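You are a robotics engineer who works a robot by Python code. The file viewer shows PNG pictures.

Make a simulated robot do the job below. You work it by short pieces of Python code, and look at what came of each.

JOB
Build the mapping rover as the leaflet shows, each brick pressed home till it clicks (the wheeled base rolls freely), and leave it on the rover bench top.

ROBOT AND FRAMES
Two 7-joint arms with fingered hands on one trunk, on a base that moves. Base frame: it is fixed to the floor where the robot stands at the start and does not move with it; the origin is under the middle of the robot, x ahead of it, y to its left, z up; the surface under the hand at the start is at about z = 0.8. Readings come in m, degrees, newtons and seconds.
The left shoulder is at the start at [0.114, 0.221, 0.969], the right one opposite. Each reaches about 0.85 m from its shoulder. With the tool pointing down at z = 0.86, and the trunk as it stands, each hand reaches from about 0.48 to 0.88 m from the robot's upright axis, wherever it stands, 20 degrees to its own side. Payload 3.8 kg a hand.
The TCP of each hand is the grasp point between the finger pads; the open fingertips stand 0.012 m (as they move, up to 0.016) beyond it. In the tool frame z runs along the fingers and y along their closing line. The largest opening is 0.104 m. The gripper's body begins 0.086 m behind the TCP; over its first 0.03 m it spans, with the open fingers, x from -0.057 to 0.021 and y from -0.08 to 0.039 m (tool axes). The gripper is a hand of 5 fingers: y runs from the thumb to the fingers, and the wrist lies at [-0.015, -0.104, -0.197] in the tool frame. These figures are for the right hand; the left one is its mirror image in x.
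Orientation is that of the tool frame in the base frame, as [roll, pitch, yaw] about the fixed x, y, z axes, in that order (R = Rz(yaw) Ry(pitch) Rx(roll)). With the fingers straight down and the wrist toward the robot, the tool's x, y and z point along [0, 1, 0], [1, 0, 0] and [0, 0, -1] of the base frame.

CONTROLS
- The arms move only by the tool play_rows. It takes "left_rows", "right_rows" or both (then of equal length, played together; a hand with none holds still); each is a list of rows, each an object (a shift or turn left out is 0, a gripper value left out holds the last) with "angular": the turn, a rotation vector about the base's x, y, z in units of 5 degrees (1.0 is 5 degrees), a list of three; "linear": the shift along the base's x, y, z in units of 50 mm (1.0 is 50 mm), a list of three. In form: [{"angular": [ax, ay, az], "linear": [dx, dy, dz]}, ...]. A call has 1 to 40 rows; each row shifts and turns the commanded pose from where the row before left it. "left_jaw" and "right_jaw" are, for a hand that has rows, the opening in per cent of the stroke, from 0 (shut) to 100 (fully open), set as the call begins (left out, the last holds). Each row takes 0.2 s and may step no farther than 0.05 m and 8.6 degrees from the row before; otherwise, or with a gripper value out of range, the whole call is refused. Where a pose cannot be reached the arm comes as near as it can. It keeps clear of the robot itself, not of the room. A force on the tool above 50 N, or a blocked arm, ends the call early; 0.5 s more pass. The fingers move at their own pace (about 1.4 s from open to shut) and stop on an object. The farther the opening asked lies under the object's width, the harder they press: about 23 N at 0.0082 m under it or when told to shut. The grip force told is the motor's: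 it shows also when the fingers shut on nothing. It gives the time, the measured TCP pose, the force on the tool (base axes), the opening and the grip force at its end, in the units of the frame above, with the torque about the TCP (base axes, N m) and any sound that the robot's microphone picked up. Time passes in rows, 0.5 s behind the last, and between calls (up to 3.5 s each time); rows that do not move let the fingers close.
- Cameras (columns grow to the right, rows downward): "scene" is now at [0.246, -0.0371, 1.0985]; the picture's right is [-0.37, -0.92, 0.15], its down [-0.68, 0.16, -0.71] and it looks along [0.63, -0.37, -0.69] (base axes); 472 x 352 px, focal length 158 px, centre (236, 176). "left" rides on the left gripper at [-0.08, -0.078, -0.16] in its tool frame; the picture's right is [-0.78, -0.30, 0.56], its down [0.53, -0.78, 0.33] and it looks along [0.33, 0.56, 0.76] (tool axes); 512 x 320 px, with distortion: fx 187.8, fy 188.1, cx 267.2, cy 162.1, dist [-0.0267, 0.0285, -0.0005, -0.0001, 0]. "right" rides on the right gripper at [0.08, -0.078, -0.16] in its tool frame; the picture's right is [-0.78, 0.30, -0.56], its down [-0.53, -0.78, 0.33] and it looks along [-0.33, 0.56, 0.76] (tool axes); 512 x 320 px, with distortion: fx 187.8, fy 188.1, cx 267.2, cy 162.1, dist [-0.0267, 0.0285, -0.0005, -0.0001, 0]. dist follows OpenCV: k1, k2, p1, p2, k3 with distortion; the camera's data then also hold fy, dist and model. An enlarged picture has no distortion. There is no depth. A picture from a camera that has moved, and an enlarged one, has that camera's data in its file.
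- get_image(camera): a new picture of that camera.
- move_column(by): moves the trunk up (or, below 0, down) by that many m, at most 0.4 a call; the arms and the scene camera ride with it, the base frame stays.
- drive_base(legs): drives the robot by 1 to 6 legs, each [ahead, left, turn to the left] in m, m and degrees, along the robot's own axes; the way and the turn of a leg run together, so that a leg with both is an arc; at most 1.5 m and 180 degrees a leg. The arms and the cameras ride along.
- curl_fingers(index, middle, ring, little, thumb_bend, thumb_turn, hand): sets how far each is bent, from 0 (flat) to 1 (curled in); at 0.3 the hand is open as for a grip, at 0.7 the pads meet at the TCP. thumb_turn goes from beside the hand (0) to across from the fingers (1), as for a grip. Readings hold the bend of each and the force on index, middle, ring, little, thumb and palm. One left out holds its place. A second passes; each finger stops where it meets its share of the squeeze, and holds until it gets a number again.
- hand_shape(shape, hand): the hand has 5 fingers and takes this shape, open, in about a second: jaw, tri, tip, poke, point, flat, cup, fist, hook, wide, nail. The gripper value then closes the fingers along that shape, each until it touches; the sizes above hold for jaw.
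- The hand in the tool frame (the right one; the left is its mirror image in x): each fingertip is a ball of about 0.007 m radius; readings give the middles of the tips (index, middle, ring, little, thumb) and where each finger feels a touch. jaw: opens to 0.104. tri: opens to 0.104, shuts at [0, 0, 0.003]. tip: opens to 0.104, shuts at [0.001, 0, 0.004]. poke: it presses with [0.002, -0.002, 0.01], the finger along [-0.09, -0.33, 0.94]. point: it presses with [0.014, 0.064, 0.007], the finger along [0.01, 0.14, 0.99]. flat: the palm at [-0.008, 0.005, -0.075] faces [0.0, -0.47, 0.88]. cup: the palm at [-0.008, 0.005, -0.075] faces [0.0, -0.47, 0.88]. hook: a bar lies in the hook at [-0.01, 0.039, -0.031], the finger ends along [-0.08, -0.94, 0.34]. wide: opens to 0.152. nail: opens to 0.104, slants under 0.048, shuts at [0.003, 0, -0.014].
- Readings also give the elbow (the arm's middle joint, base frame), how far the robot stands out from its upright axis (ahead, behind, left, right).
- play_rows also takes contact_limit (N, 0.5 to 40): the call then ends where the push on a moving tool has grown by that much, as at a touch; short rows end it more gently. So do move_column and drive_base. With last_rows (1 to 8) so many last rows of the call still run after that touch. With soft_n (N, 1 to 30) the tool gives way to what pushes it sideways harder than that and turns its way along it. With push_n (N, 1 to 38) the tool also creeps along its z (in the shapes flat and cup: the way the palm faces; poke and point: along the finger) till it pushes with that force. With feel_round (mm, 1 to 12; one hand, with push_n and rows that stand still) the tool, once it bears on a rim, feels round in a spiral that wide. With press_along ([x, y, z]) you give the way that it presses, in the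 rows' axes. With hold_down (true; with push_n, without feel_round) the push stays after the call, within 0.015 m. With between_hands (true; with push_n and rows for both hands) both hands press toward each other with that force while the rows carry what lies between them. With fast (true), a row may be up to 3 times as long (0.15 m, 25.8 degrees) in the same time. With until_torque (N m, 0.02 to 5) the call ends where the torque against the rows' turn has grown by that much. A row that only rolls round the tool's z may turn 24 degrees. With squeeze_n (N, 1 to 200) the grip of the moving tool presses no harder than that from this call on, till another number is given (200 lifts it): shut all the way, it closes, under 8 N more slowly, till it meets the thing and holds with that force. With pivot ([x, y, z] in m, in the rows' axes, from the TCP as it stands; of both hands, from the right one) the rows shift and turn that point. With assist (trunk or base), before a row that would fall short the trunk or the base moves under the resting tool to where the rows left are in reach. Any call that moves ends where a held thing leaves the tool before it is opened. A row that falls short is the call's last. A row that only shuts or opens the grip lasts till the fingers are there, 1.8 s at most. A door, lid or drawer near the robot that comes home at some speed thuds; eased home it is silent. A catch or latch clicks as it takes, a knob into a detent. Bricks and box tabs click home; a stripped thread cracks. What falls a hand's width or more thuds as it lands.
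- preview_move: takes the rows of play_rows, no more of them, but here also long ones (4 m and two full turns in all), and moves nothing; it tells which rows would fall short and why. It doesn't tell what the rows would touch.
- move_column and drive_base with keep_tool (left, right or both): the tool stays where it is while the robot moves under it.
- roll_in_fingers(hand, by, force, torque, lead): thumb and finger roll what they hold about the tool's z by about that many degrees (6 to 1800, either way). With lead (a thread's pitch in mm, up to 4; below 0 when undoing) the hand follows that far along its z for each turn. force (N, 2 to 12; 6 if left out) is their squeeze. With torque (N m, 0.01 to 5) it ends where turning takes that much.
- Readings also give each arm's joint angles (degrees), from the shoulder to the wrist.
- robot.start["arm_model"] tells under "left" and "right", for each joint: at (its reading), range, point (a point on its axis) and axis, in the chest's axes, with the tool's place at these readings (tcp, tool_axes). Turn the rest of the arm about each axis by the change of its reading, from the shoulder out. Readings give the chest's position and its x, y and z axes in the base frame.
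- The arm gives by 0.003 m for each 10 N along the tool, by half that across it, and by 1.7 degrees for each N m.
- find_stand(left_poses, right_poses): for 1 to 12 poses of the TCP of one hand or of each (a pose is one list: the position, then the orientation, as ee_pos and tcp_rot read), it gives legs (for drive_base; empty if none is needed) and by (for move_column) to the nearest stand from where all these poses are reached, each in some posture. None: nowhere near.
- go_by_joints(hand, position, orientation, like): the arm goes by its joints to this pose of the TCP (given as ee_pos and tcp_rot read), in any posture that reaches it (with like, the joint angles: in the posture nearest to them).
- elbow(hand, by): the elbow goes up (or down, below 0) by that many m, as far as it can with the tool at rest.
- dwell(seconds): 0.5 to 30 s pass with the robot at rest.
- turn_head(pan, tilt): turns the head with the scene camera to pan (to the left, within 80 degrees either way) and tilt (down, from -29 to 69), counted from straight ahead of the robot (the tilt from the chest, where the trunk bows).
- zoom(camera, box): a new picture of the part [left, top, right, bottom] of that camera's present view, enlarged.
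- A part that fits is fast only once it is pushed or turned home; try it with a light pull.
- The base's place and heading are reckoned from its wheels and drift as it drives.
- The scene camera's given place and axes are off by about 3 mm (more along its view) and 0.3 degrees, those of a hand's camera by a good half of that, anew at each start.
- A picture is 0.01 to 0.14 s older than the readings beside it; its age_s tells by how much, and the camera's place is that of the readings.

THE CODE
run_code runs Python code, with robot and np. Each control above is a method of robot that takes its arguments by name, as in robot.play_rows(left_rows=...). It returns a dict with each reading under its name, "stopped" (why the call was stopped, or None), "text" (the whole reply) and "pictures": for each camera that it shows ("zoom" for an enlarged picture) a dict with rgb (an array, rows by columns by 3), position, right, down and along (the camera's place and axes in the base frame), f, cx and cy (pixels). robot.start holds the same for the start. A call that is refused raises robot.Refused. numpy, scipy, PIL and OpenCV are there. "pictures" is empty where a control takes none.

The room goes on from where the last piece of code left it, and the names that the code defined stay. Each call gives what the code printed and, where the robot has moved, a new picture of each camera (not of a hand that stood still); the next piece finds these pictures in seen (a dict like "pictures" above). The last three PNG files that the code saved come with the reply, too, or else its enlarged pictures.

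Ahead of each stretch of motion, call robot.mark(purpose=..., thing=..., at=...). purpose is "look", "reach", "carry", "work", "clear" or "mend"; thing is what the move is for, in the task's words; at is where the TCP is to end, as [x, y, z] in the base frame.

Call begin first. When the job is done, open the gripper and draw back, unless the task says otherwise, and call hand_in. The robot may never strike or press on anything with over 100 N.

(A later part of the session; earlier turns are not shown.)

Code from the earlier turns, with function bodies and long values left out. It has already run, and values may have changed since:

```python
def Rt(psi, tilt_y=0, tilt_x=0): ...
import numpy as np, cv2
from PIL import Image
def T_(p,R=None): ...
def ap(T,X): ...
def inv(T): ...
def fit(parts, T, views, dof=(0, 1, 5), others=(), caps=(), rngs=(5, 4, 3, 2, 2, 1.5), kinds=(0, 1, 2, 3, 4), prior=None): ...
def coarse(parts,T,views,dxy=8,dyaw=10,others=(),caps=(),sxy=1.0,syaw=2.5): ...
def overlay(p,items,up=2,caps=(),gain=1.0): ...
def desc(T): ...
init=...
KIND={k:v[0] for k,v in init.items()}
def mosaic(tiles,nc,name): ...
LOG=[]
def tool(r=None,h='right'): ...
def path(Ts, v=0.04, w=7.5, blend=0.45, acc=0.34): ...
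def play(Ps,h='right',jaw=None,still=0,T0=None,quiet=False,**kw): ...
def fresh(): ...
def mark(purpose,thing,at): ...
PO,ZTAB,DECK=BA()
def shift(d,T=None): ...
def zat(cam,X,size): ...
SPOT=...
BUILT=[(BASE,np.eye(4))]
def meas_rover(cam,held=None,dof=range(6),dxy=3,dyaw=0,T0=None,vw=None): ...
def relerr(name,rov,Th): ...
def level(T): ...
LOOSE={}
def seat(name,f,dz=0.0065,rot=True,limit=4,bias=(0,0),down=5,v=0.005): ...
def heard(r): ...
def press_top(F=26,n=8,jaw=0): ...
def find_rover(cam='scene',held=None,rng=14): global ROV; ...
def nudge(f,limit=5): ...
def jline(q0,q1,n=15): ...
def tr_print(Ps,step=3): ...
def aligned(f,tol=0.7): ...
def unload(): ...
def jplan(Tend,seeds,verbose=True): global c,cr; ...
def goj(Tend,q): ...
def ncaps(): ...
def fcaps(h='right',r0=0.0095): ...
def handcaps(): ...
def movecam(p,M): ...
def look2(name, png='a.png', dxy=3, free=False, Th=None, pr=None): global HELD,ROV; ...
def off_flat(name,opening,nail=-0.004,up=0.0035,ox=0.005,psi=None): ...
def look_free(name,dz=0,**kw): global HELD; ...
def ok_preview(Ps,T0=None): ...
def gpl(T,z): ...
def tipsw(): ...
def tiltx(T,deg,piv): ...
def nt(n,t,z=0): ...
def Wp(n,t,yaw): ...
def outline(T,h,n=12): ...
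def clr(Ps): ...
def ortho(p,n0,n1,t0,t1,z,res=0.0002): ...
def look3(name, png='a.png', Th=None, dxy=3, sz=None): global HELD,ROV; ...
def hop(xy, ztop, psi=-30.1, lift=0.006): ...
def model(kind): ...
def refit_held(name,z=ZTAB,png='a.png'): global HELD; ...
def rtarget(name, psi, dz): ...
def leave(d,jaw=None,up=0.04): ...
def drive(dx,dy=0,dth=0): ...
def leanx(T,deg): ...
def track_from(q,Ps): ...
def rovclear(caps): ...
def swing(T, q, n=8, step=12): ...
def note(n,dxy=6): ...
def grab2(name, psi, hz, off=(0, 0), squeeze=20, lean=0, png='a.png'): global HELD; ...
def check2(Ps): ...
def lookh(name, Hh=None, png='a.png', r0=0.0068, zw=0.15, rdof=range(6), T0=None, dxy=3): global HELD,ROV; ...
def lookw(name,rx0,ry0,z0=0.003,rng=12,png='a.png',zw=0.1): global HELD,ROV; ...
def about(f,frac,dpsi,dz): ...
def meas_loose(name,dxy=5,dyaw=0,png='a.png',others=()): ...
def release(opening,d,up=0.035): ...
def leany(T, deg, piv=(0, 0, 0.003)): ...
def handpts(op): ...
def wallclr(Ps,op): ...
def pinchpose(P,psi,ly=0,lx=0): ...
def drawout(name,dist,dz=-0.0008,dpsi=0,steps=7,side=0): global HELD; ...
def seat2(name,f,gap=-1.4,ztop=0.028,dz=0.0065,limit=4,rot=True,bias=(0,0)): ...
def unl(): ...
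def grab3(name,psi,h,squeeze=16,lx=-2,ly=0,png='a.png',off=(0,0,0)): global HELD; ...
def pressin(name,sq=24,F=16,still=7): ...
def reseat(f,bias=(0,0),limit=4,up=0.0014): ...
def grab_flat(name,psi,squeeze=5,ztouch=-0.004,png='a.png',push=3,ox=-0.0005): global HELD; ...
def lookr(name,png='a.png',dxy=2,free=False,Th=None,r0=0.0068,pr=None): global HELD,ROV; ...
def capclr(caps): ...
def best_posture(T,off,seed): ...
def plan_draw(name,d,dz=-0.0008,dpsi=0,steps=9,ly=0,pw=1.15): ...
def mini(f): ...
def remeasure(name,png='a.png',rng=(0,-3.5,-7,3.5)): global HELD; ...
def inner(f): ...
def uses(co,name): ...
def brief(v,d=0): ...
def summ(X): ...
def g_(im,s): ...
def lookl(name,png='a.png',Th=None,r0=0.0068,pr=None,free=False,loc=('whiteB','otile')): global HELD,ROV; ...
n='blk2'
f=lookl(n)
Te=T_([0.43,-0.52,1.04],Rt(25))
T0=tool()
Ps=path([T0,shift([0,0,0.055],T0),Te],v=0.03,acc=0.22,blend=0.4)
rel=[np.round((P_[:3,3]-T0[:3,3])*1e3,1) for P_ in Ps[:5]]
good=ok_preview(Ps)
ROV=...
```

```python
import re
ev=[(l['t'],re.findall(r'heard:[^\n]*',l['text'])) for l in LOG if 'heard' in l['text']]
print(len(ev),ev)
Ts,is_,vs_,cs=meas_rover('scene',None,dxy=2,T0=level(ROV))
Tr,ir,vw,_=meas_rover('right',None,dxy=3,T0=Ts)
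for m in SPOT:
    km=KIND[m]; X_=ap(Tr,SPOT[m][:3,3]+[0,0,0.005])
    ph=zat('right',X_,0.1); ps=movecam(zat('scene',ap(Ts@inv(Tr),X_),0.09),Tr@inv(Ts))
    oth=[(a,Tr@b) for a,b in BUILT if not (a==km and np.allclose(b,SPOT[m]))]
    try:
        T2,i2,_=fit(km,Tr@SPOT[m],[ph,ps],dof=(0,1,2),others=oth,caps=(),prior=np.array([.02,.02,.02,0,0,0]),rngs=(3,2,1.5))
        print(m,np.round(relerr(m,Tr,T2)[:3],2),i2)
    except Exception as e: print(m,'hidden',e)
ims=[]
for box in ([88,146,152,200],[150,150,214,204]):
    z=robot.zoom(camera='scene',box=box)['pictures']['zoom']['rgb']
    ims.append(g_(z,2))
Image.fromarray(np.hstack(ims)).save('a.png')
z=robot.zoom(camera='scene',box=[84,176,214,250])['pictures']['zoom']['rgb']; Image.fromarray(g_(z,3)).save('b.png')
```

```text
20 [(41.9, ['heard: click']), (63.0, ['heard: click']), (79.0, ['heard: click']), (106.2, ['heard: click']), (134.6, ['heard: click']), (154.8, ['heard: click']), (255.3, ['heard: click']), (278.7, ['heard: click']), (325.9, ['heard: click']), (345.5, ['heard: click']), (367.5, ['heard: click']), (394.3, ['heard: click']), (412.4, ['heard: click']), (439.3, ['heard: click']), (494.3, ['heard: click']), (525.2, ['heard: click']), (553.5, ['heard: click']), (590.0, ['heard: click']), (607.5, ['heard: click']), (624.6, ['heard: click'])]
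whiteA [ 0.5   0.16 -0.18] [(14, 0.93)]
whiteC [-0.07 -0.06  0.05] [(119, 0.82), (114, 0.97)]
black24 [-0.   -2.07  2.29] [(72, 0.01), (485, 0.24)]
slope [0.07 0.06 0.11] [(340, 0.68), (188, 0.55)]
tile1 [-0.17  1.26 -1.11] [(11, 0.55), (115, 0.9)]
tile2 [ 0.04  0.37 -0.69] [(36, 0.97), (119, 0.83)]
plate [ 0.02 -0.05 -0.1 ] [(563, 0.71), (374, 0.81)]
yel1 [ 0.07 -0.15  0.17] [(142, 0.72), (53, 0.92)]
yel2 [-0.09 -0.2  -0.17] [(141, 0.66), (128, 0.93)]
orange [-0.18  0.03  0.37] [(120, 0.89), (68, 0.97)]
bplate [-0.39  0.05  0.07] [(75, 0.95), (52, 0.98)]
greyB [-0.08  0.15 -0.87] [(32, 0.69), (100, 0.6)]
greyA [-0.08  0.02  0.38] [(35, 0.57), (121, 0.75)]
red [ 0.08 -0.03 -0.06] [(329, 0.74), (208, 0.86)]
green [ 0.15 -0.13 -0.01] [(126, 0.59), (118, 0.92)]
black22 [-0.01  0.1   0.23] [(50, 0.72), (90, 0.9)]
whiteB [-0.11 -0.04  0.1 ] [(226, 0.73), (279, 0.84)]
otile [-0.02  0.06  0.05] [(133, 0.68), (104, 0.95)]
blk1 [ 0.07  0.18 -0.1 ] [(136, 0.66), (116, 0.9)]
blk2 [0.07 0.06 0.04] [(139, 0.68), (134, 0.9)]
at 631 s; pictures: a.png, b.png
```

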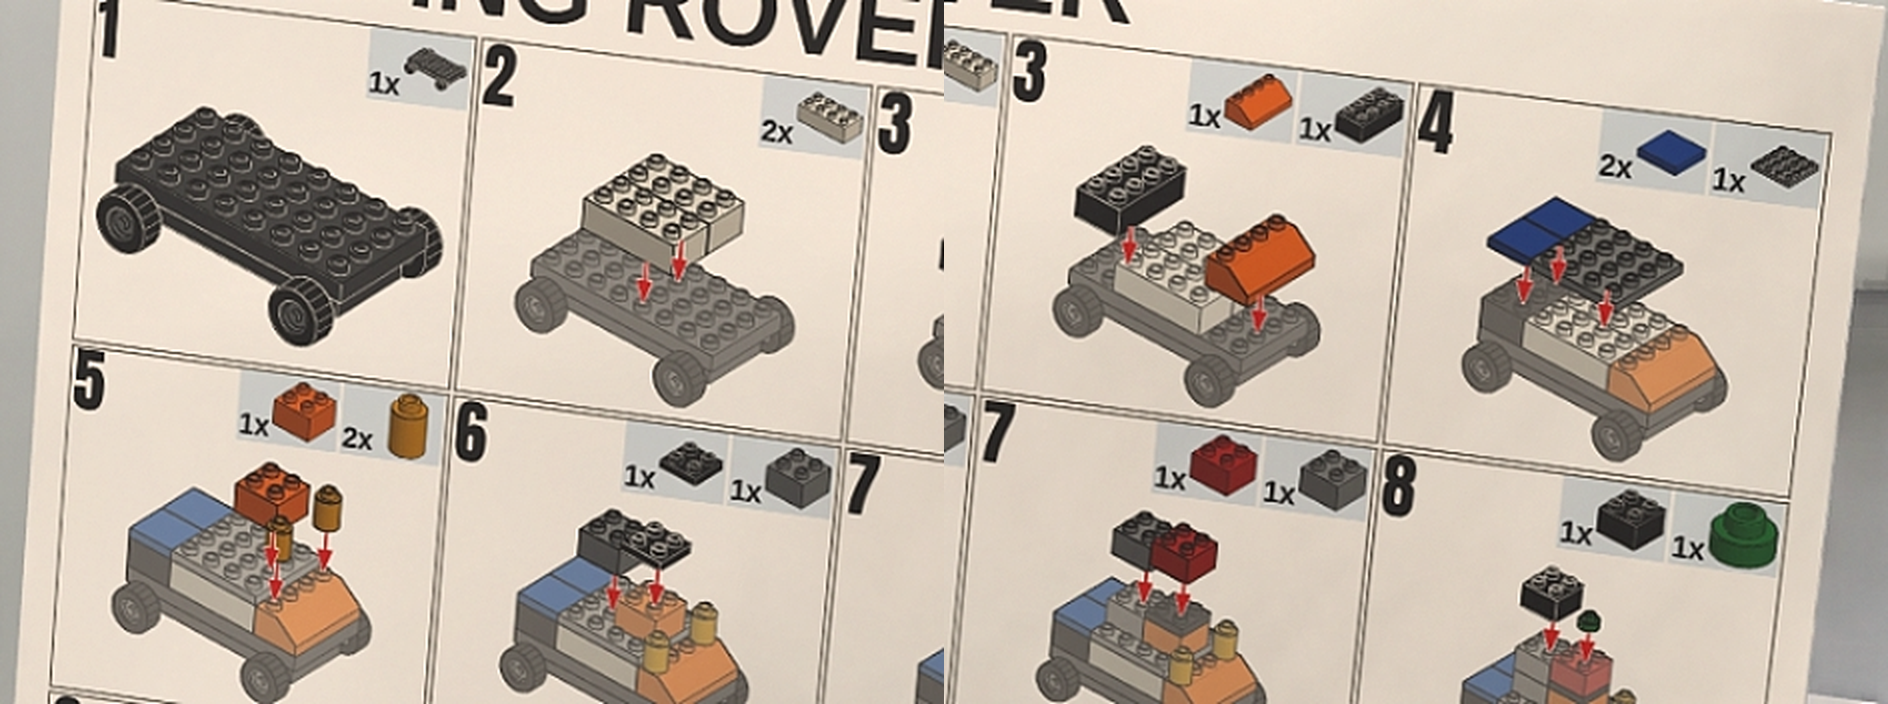

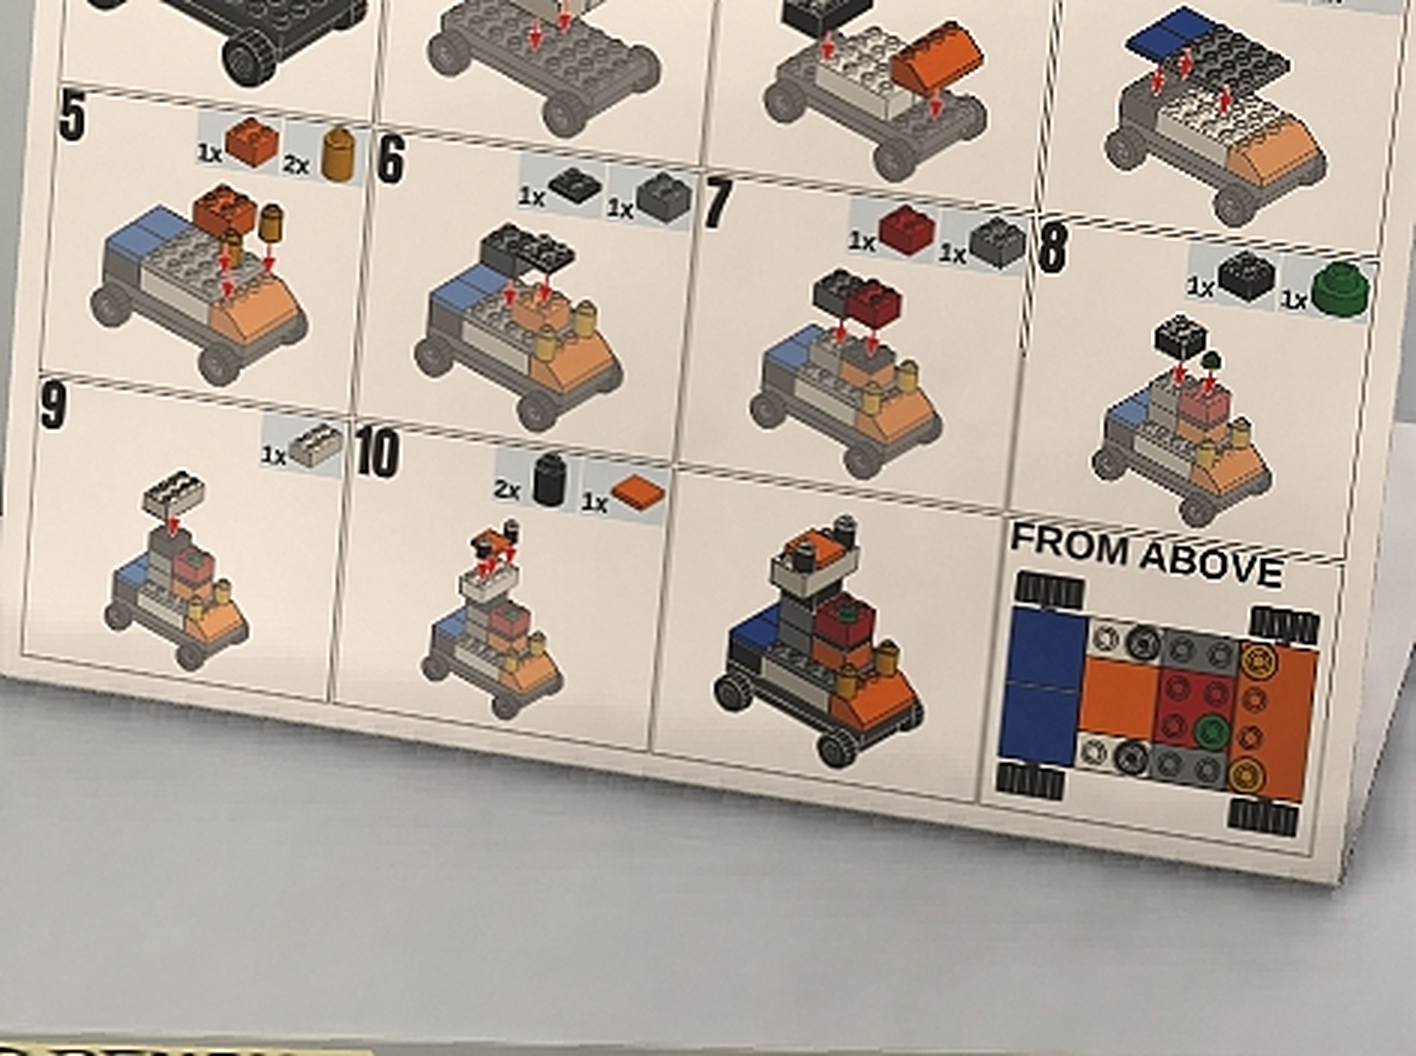

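```python
ps=zat('scene',ap(Ts,[-0.045,-0.03,0.01]),0.06)
oth=[(a,Ts@b) for a,b in BUILT]
im1=g_(ps['rgb'],2)
kb=KIND['blue']; pb_=zat('scene',LOOSE['blue'][:3,3]+[0,0,0.01],0.1)
Tb=LOOSE['blue'].copy(); Tb[2,3]=0.799
Tb=coarse(kb,Tb,[pb_],8,6,oth,())[0]; Tb,ib,_=fit(kb,Tb,[pb_],dof=(0,1,5),others=oth,caps=())
print('blue now',desc(Tb),ib,'| earlier',desc(LOOSE['blue']),'| start',desc(PO['blue']) if np.shape(PO['blue'])==(4,4) else PO['blue'], init.get('blue'))
mosaic([im1[:700,:940],overlay(ps,oth,2,(),1.3)[:700,:940]],2,'a.png')
```

```text
blue now [0.5108 -0.2659 0.7990] rpy[0.00 0.00 15.88] [(386, 0.92)] | earlier [0.5071 -0.2703 0.7980] rpy[0.00 0.00 17.05] | start [0.5071 -0.2703 0.7962] rpy[0.00 0.00 17.05] (('brick', 2, 2), 0.505, -0.267, 15)
at 631 s; pictures: a.png
```

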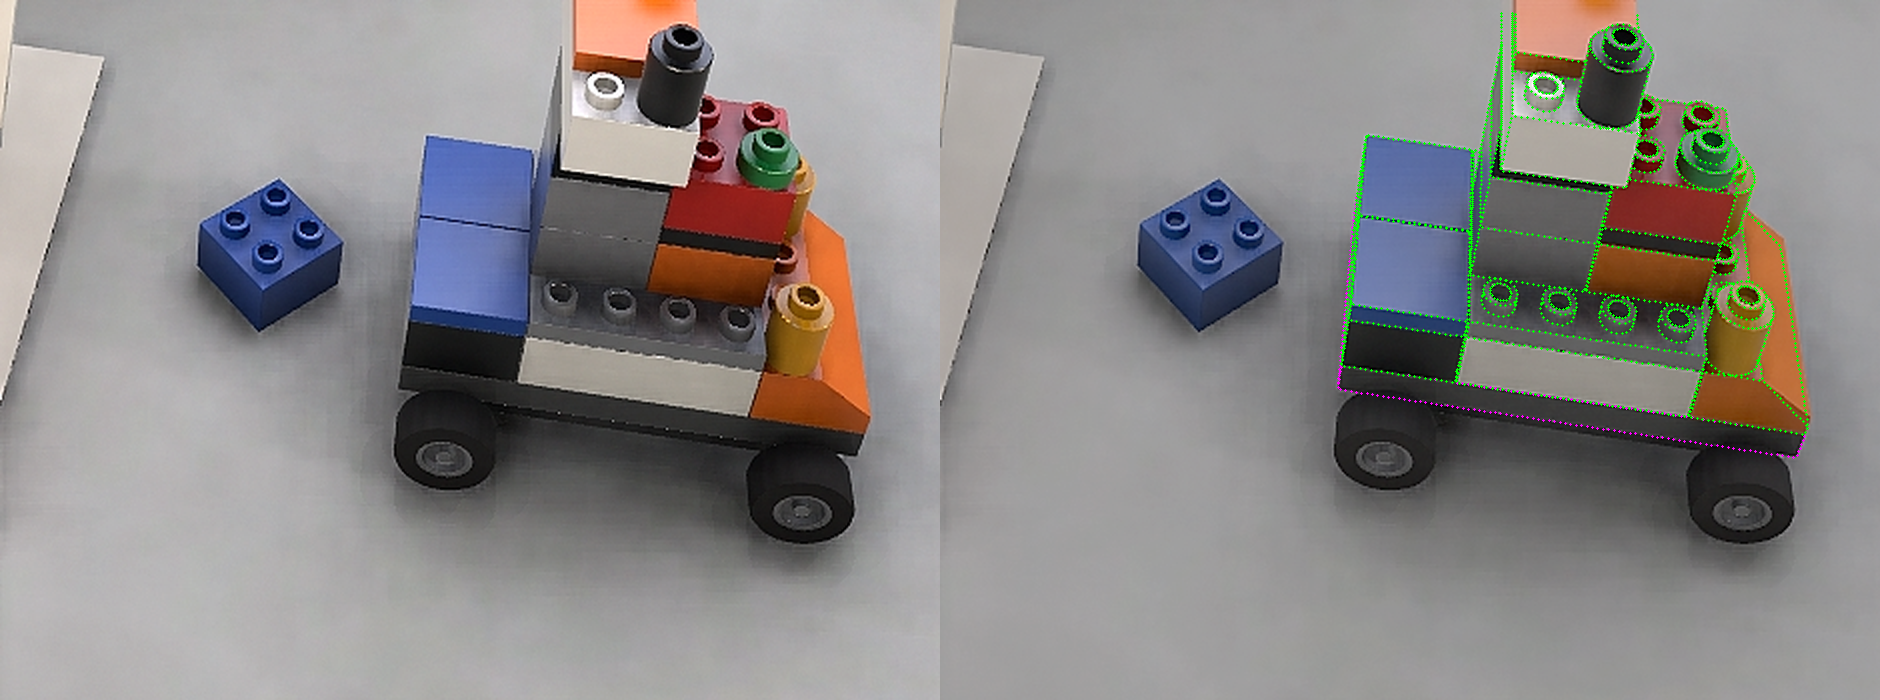

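Request:
hand_in()

```text
Handed in.
```

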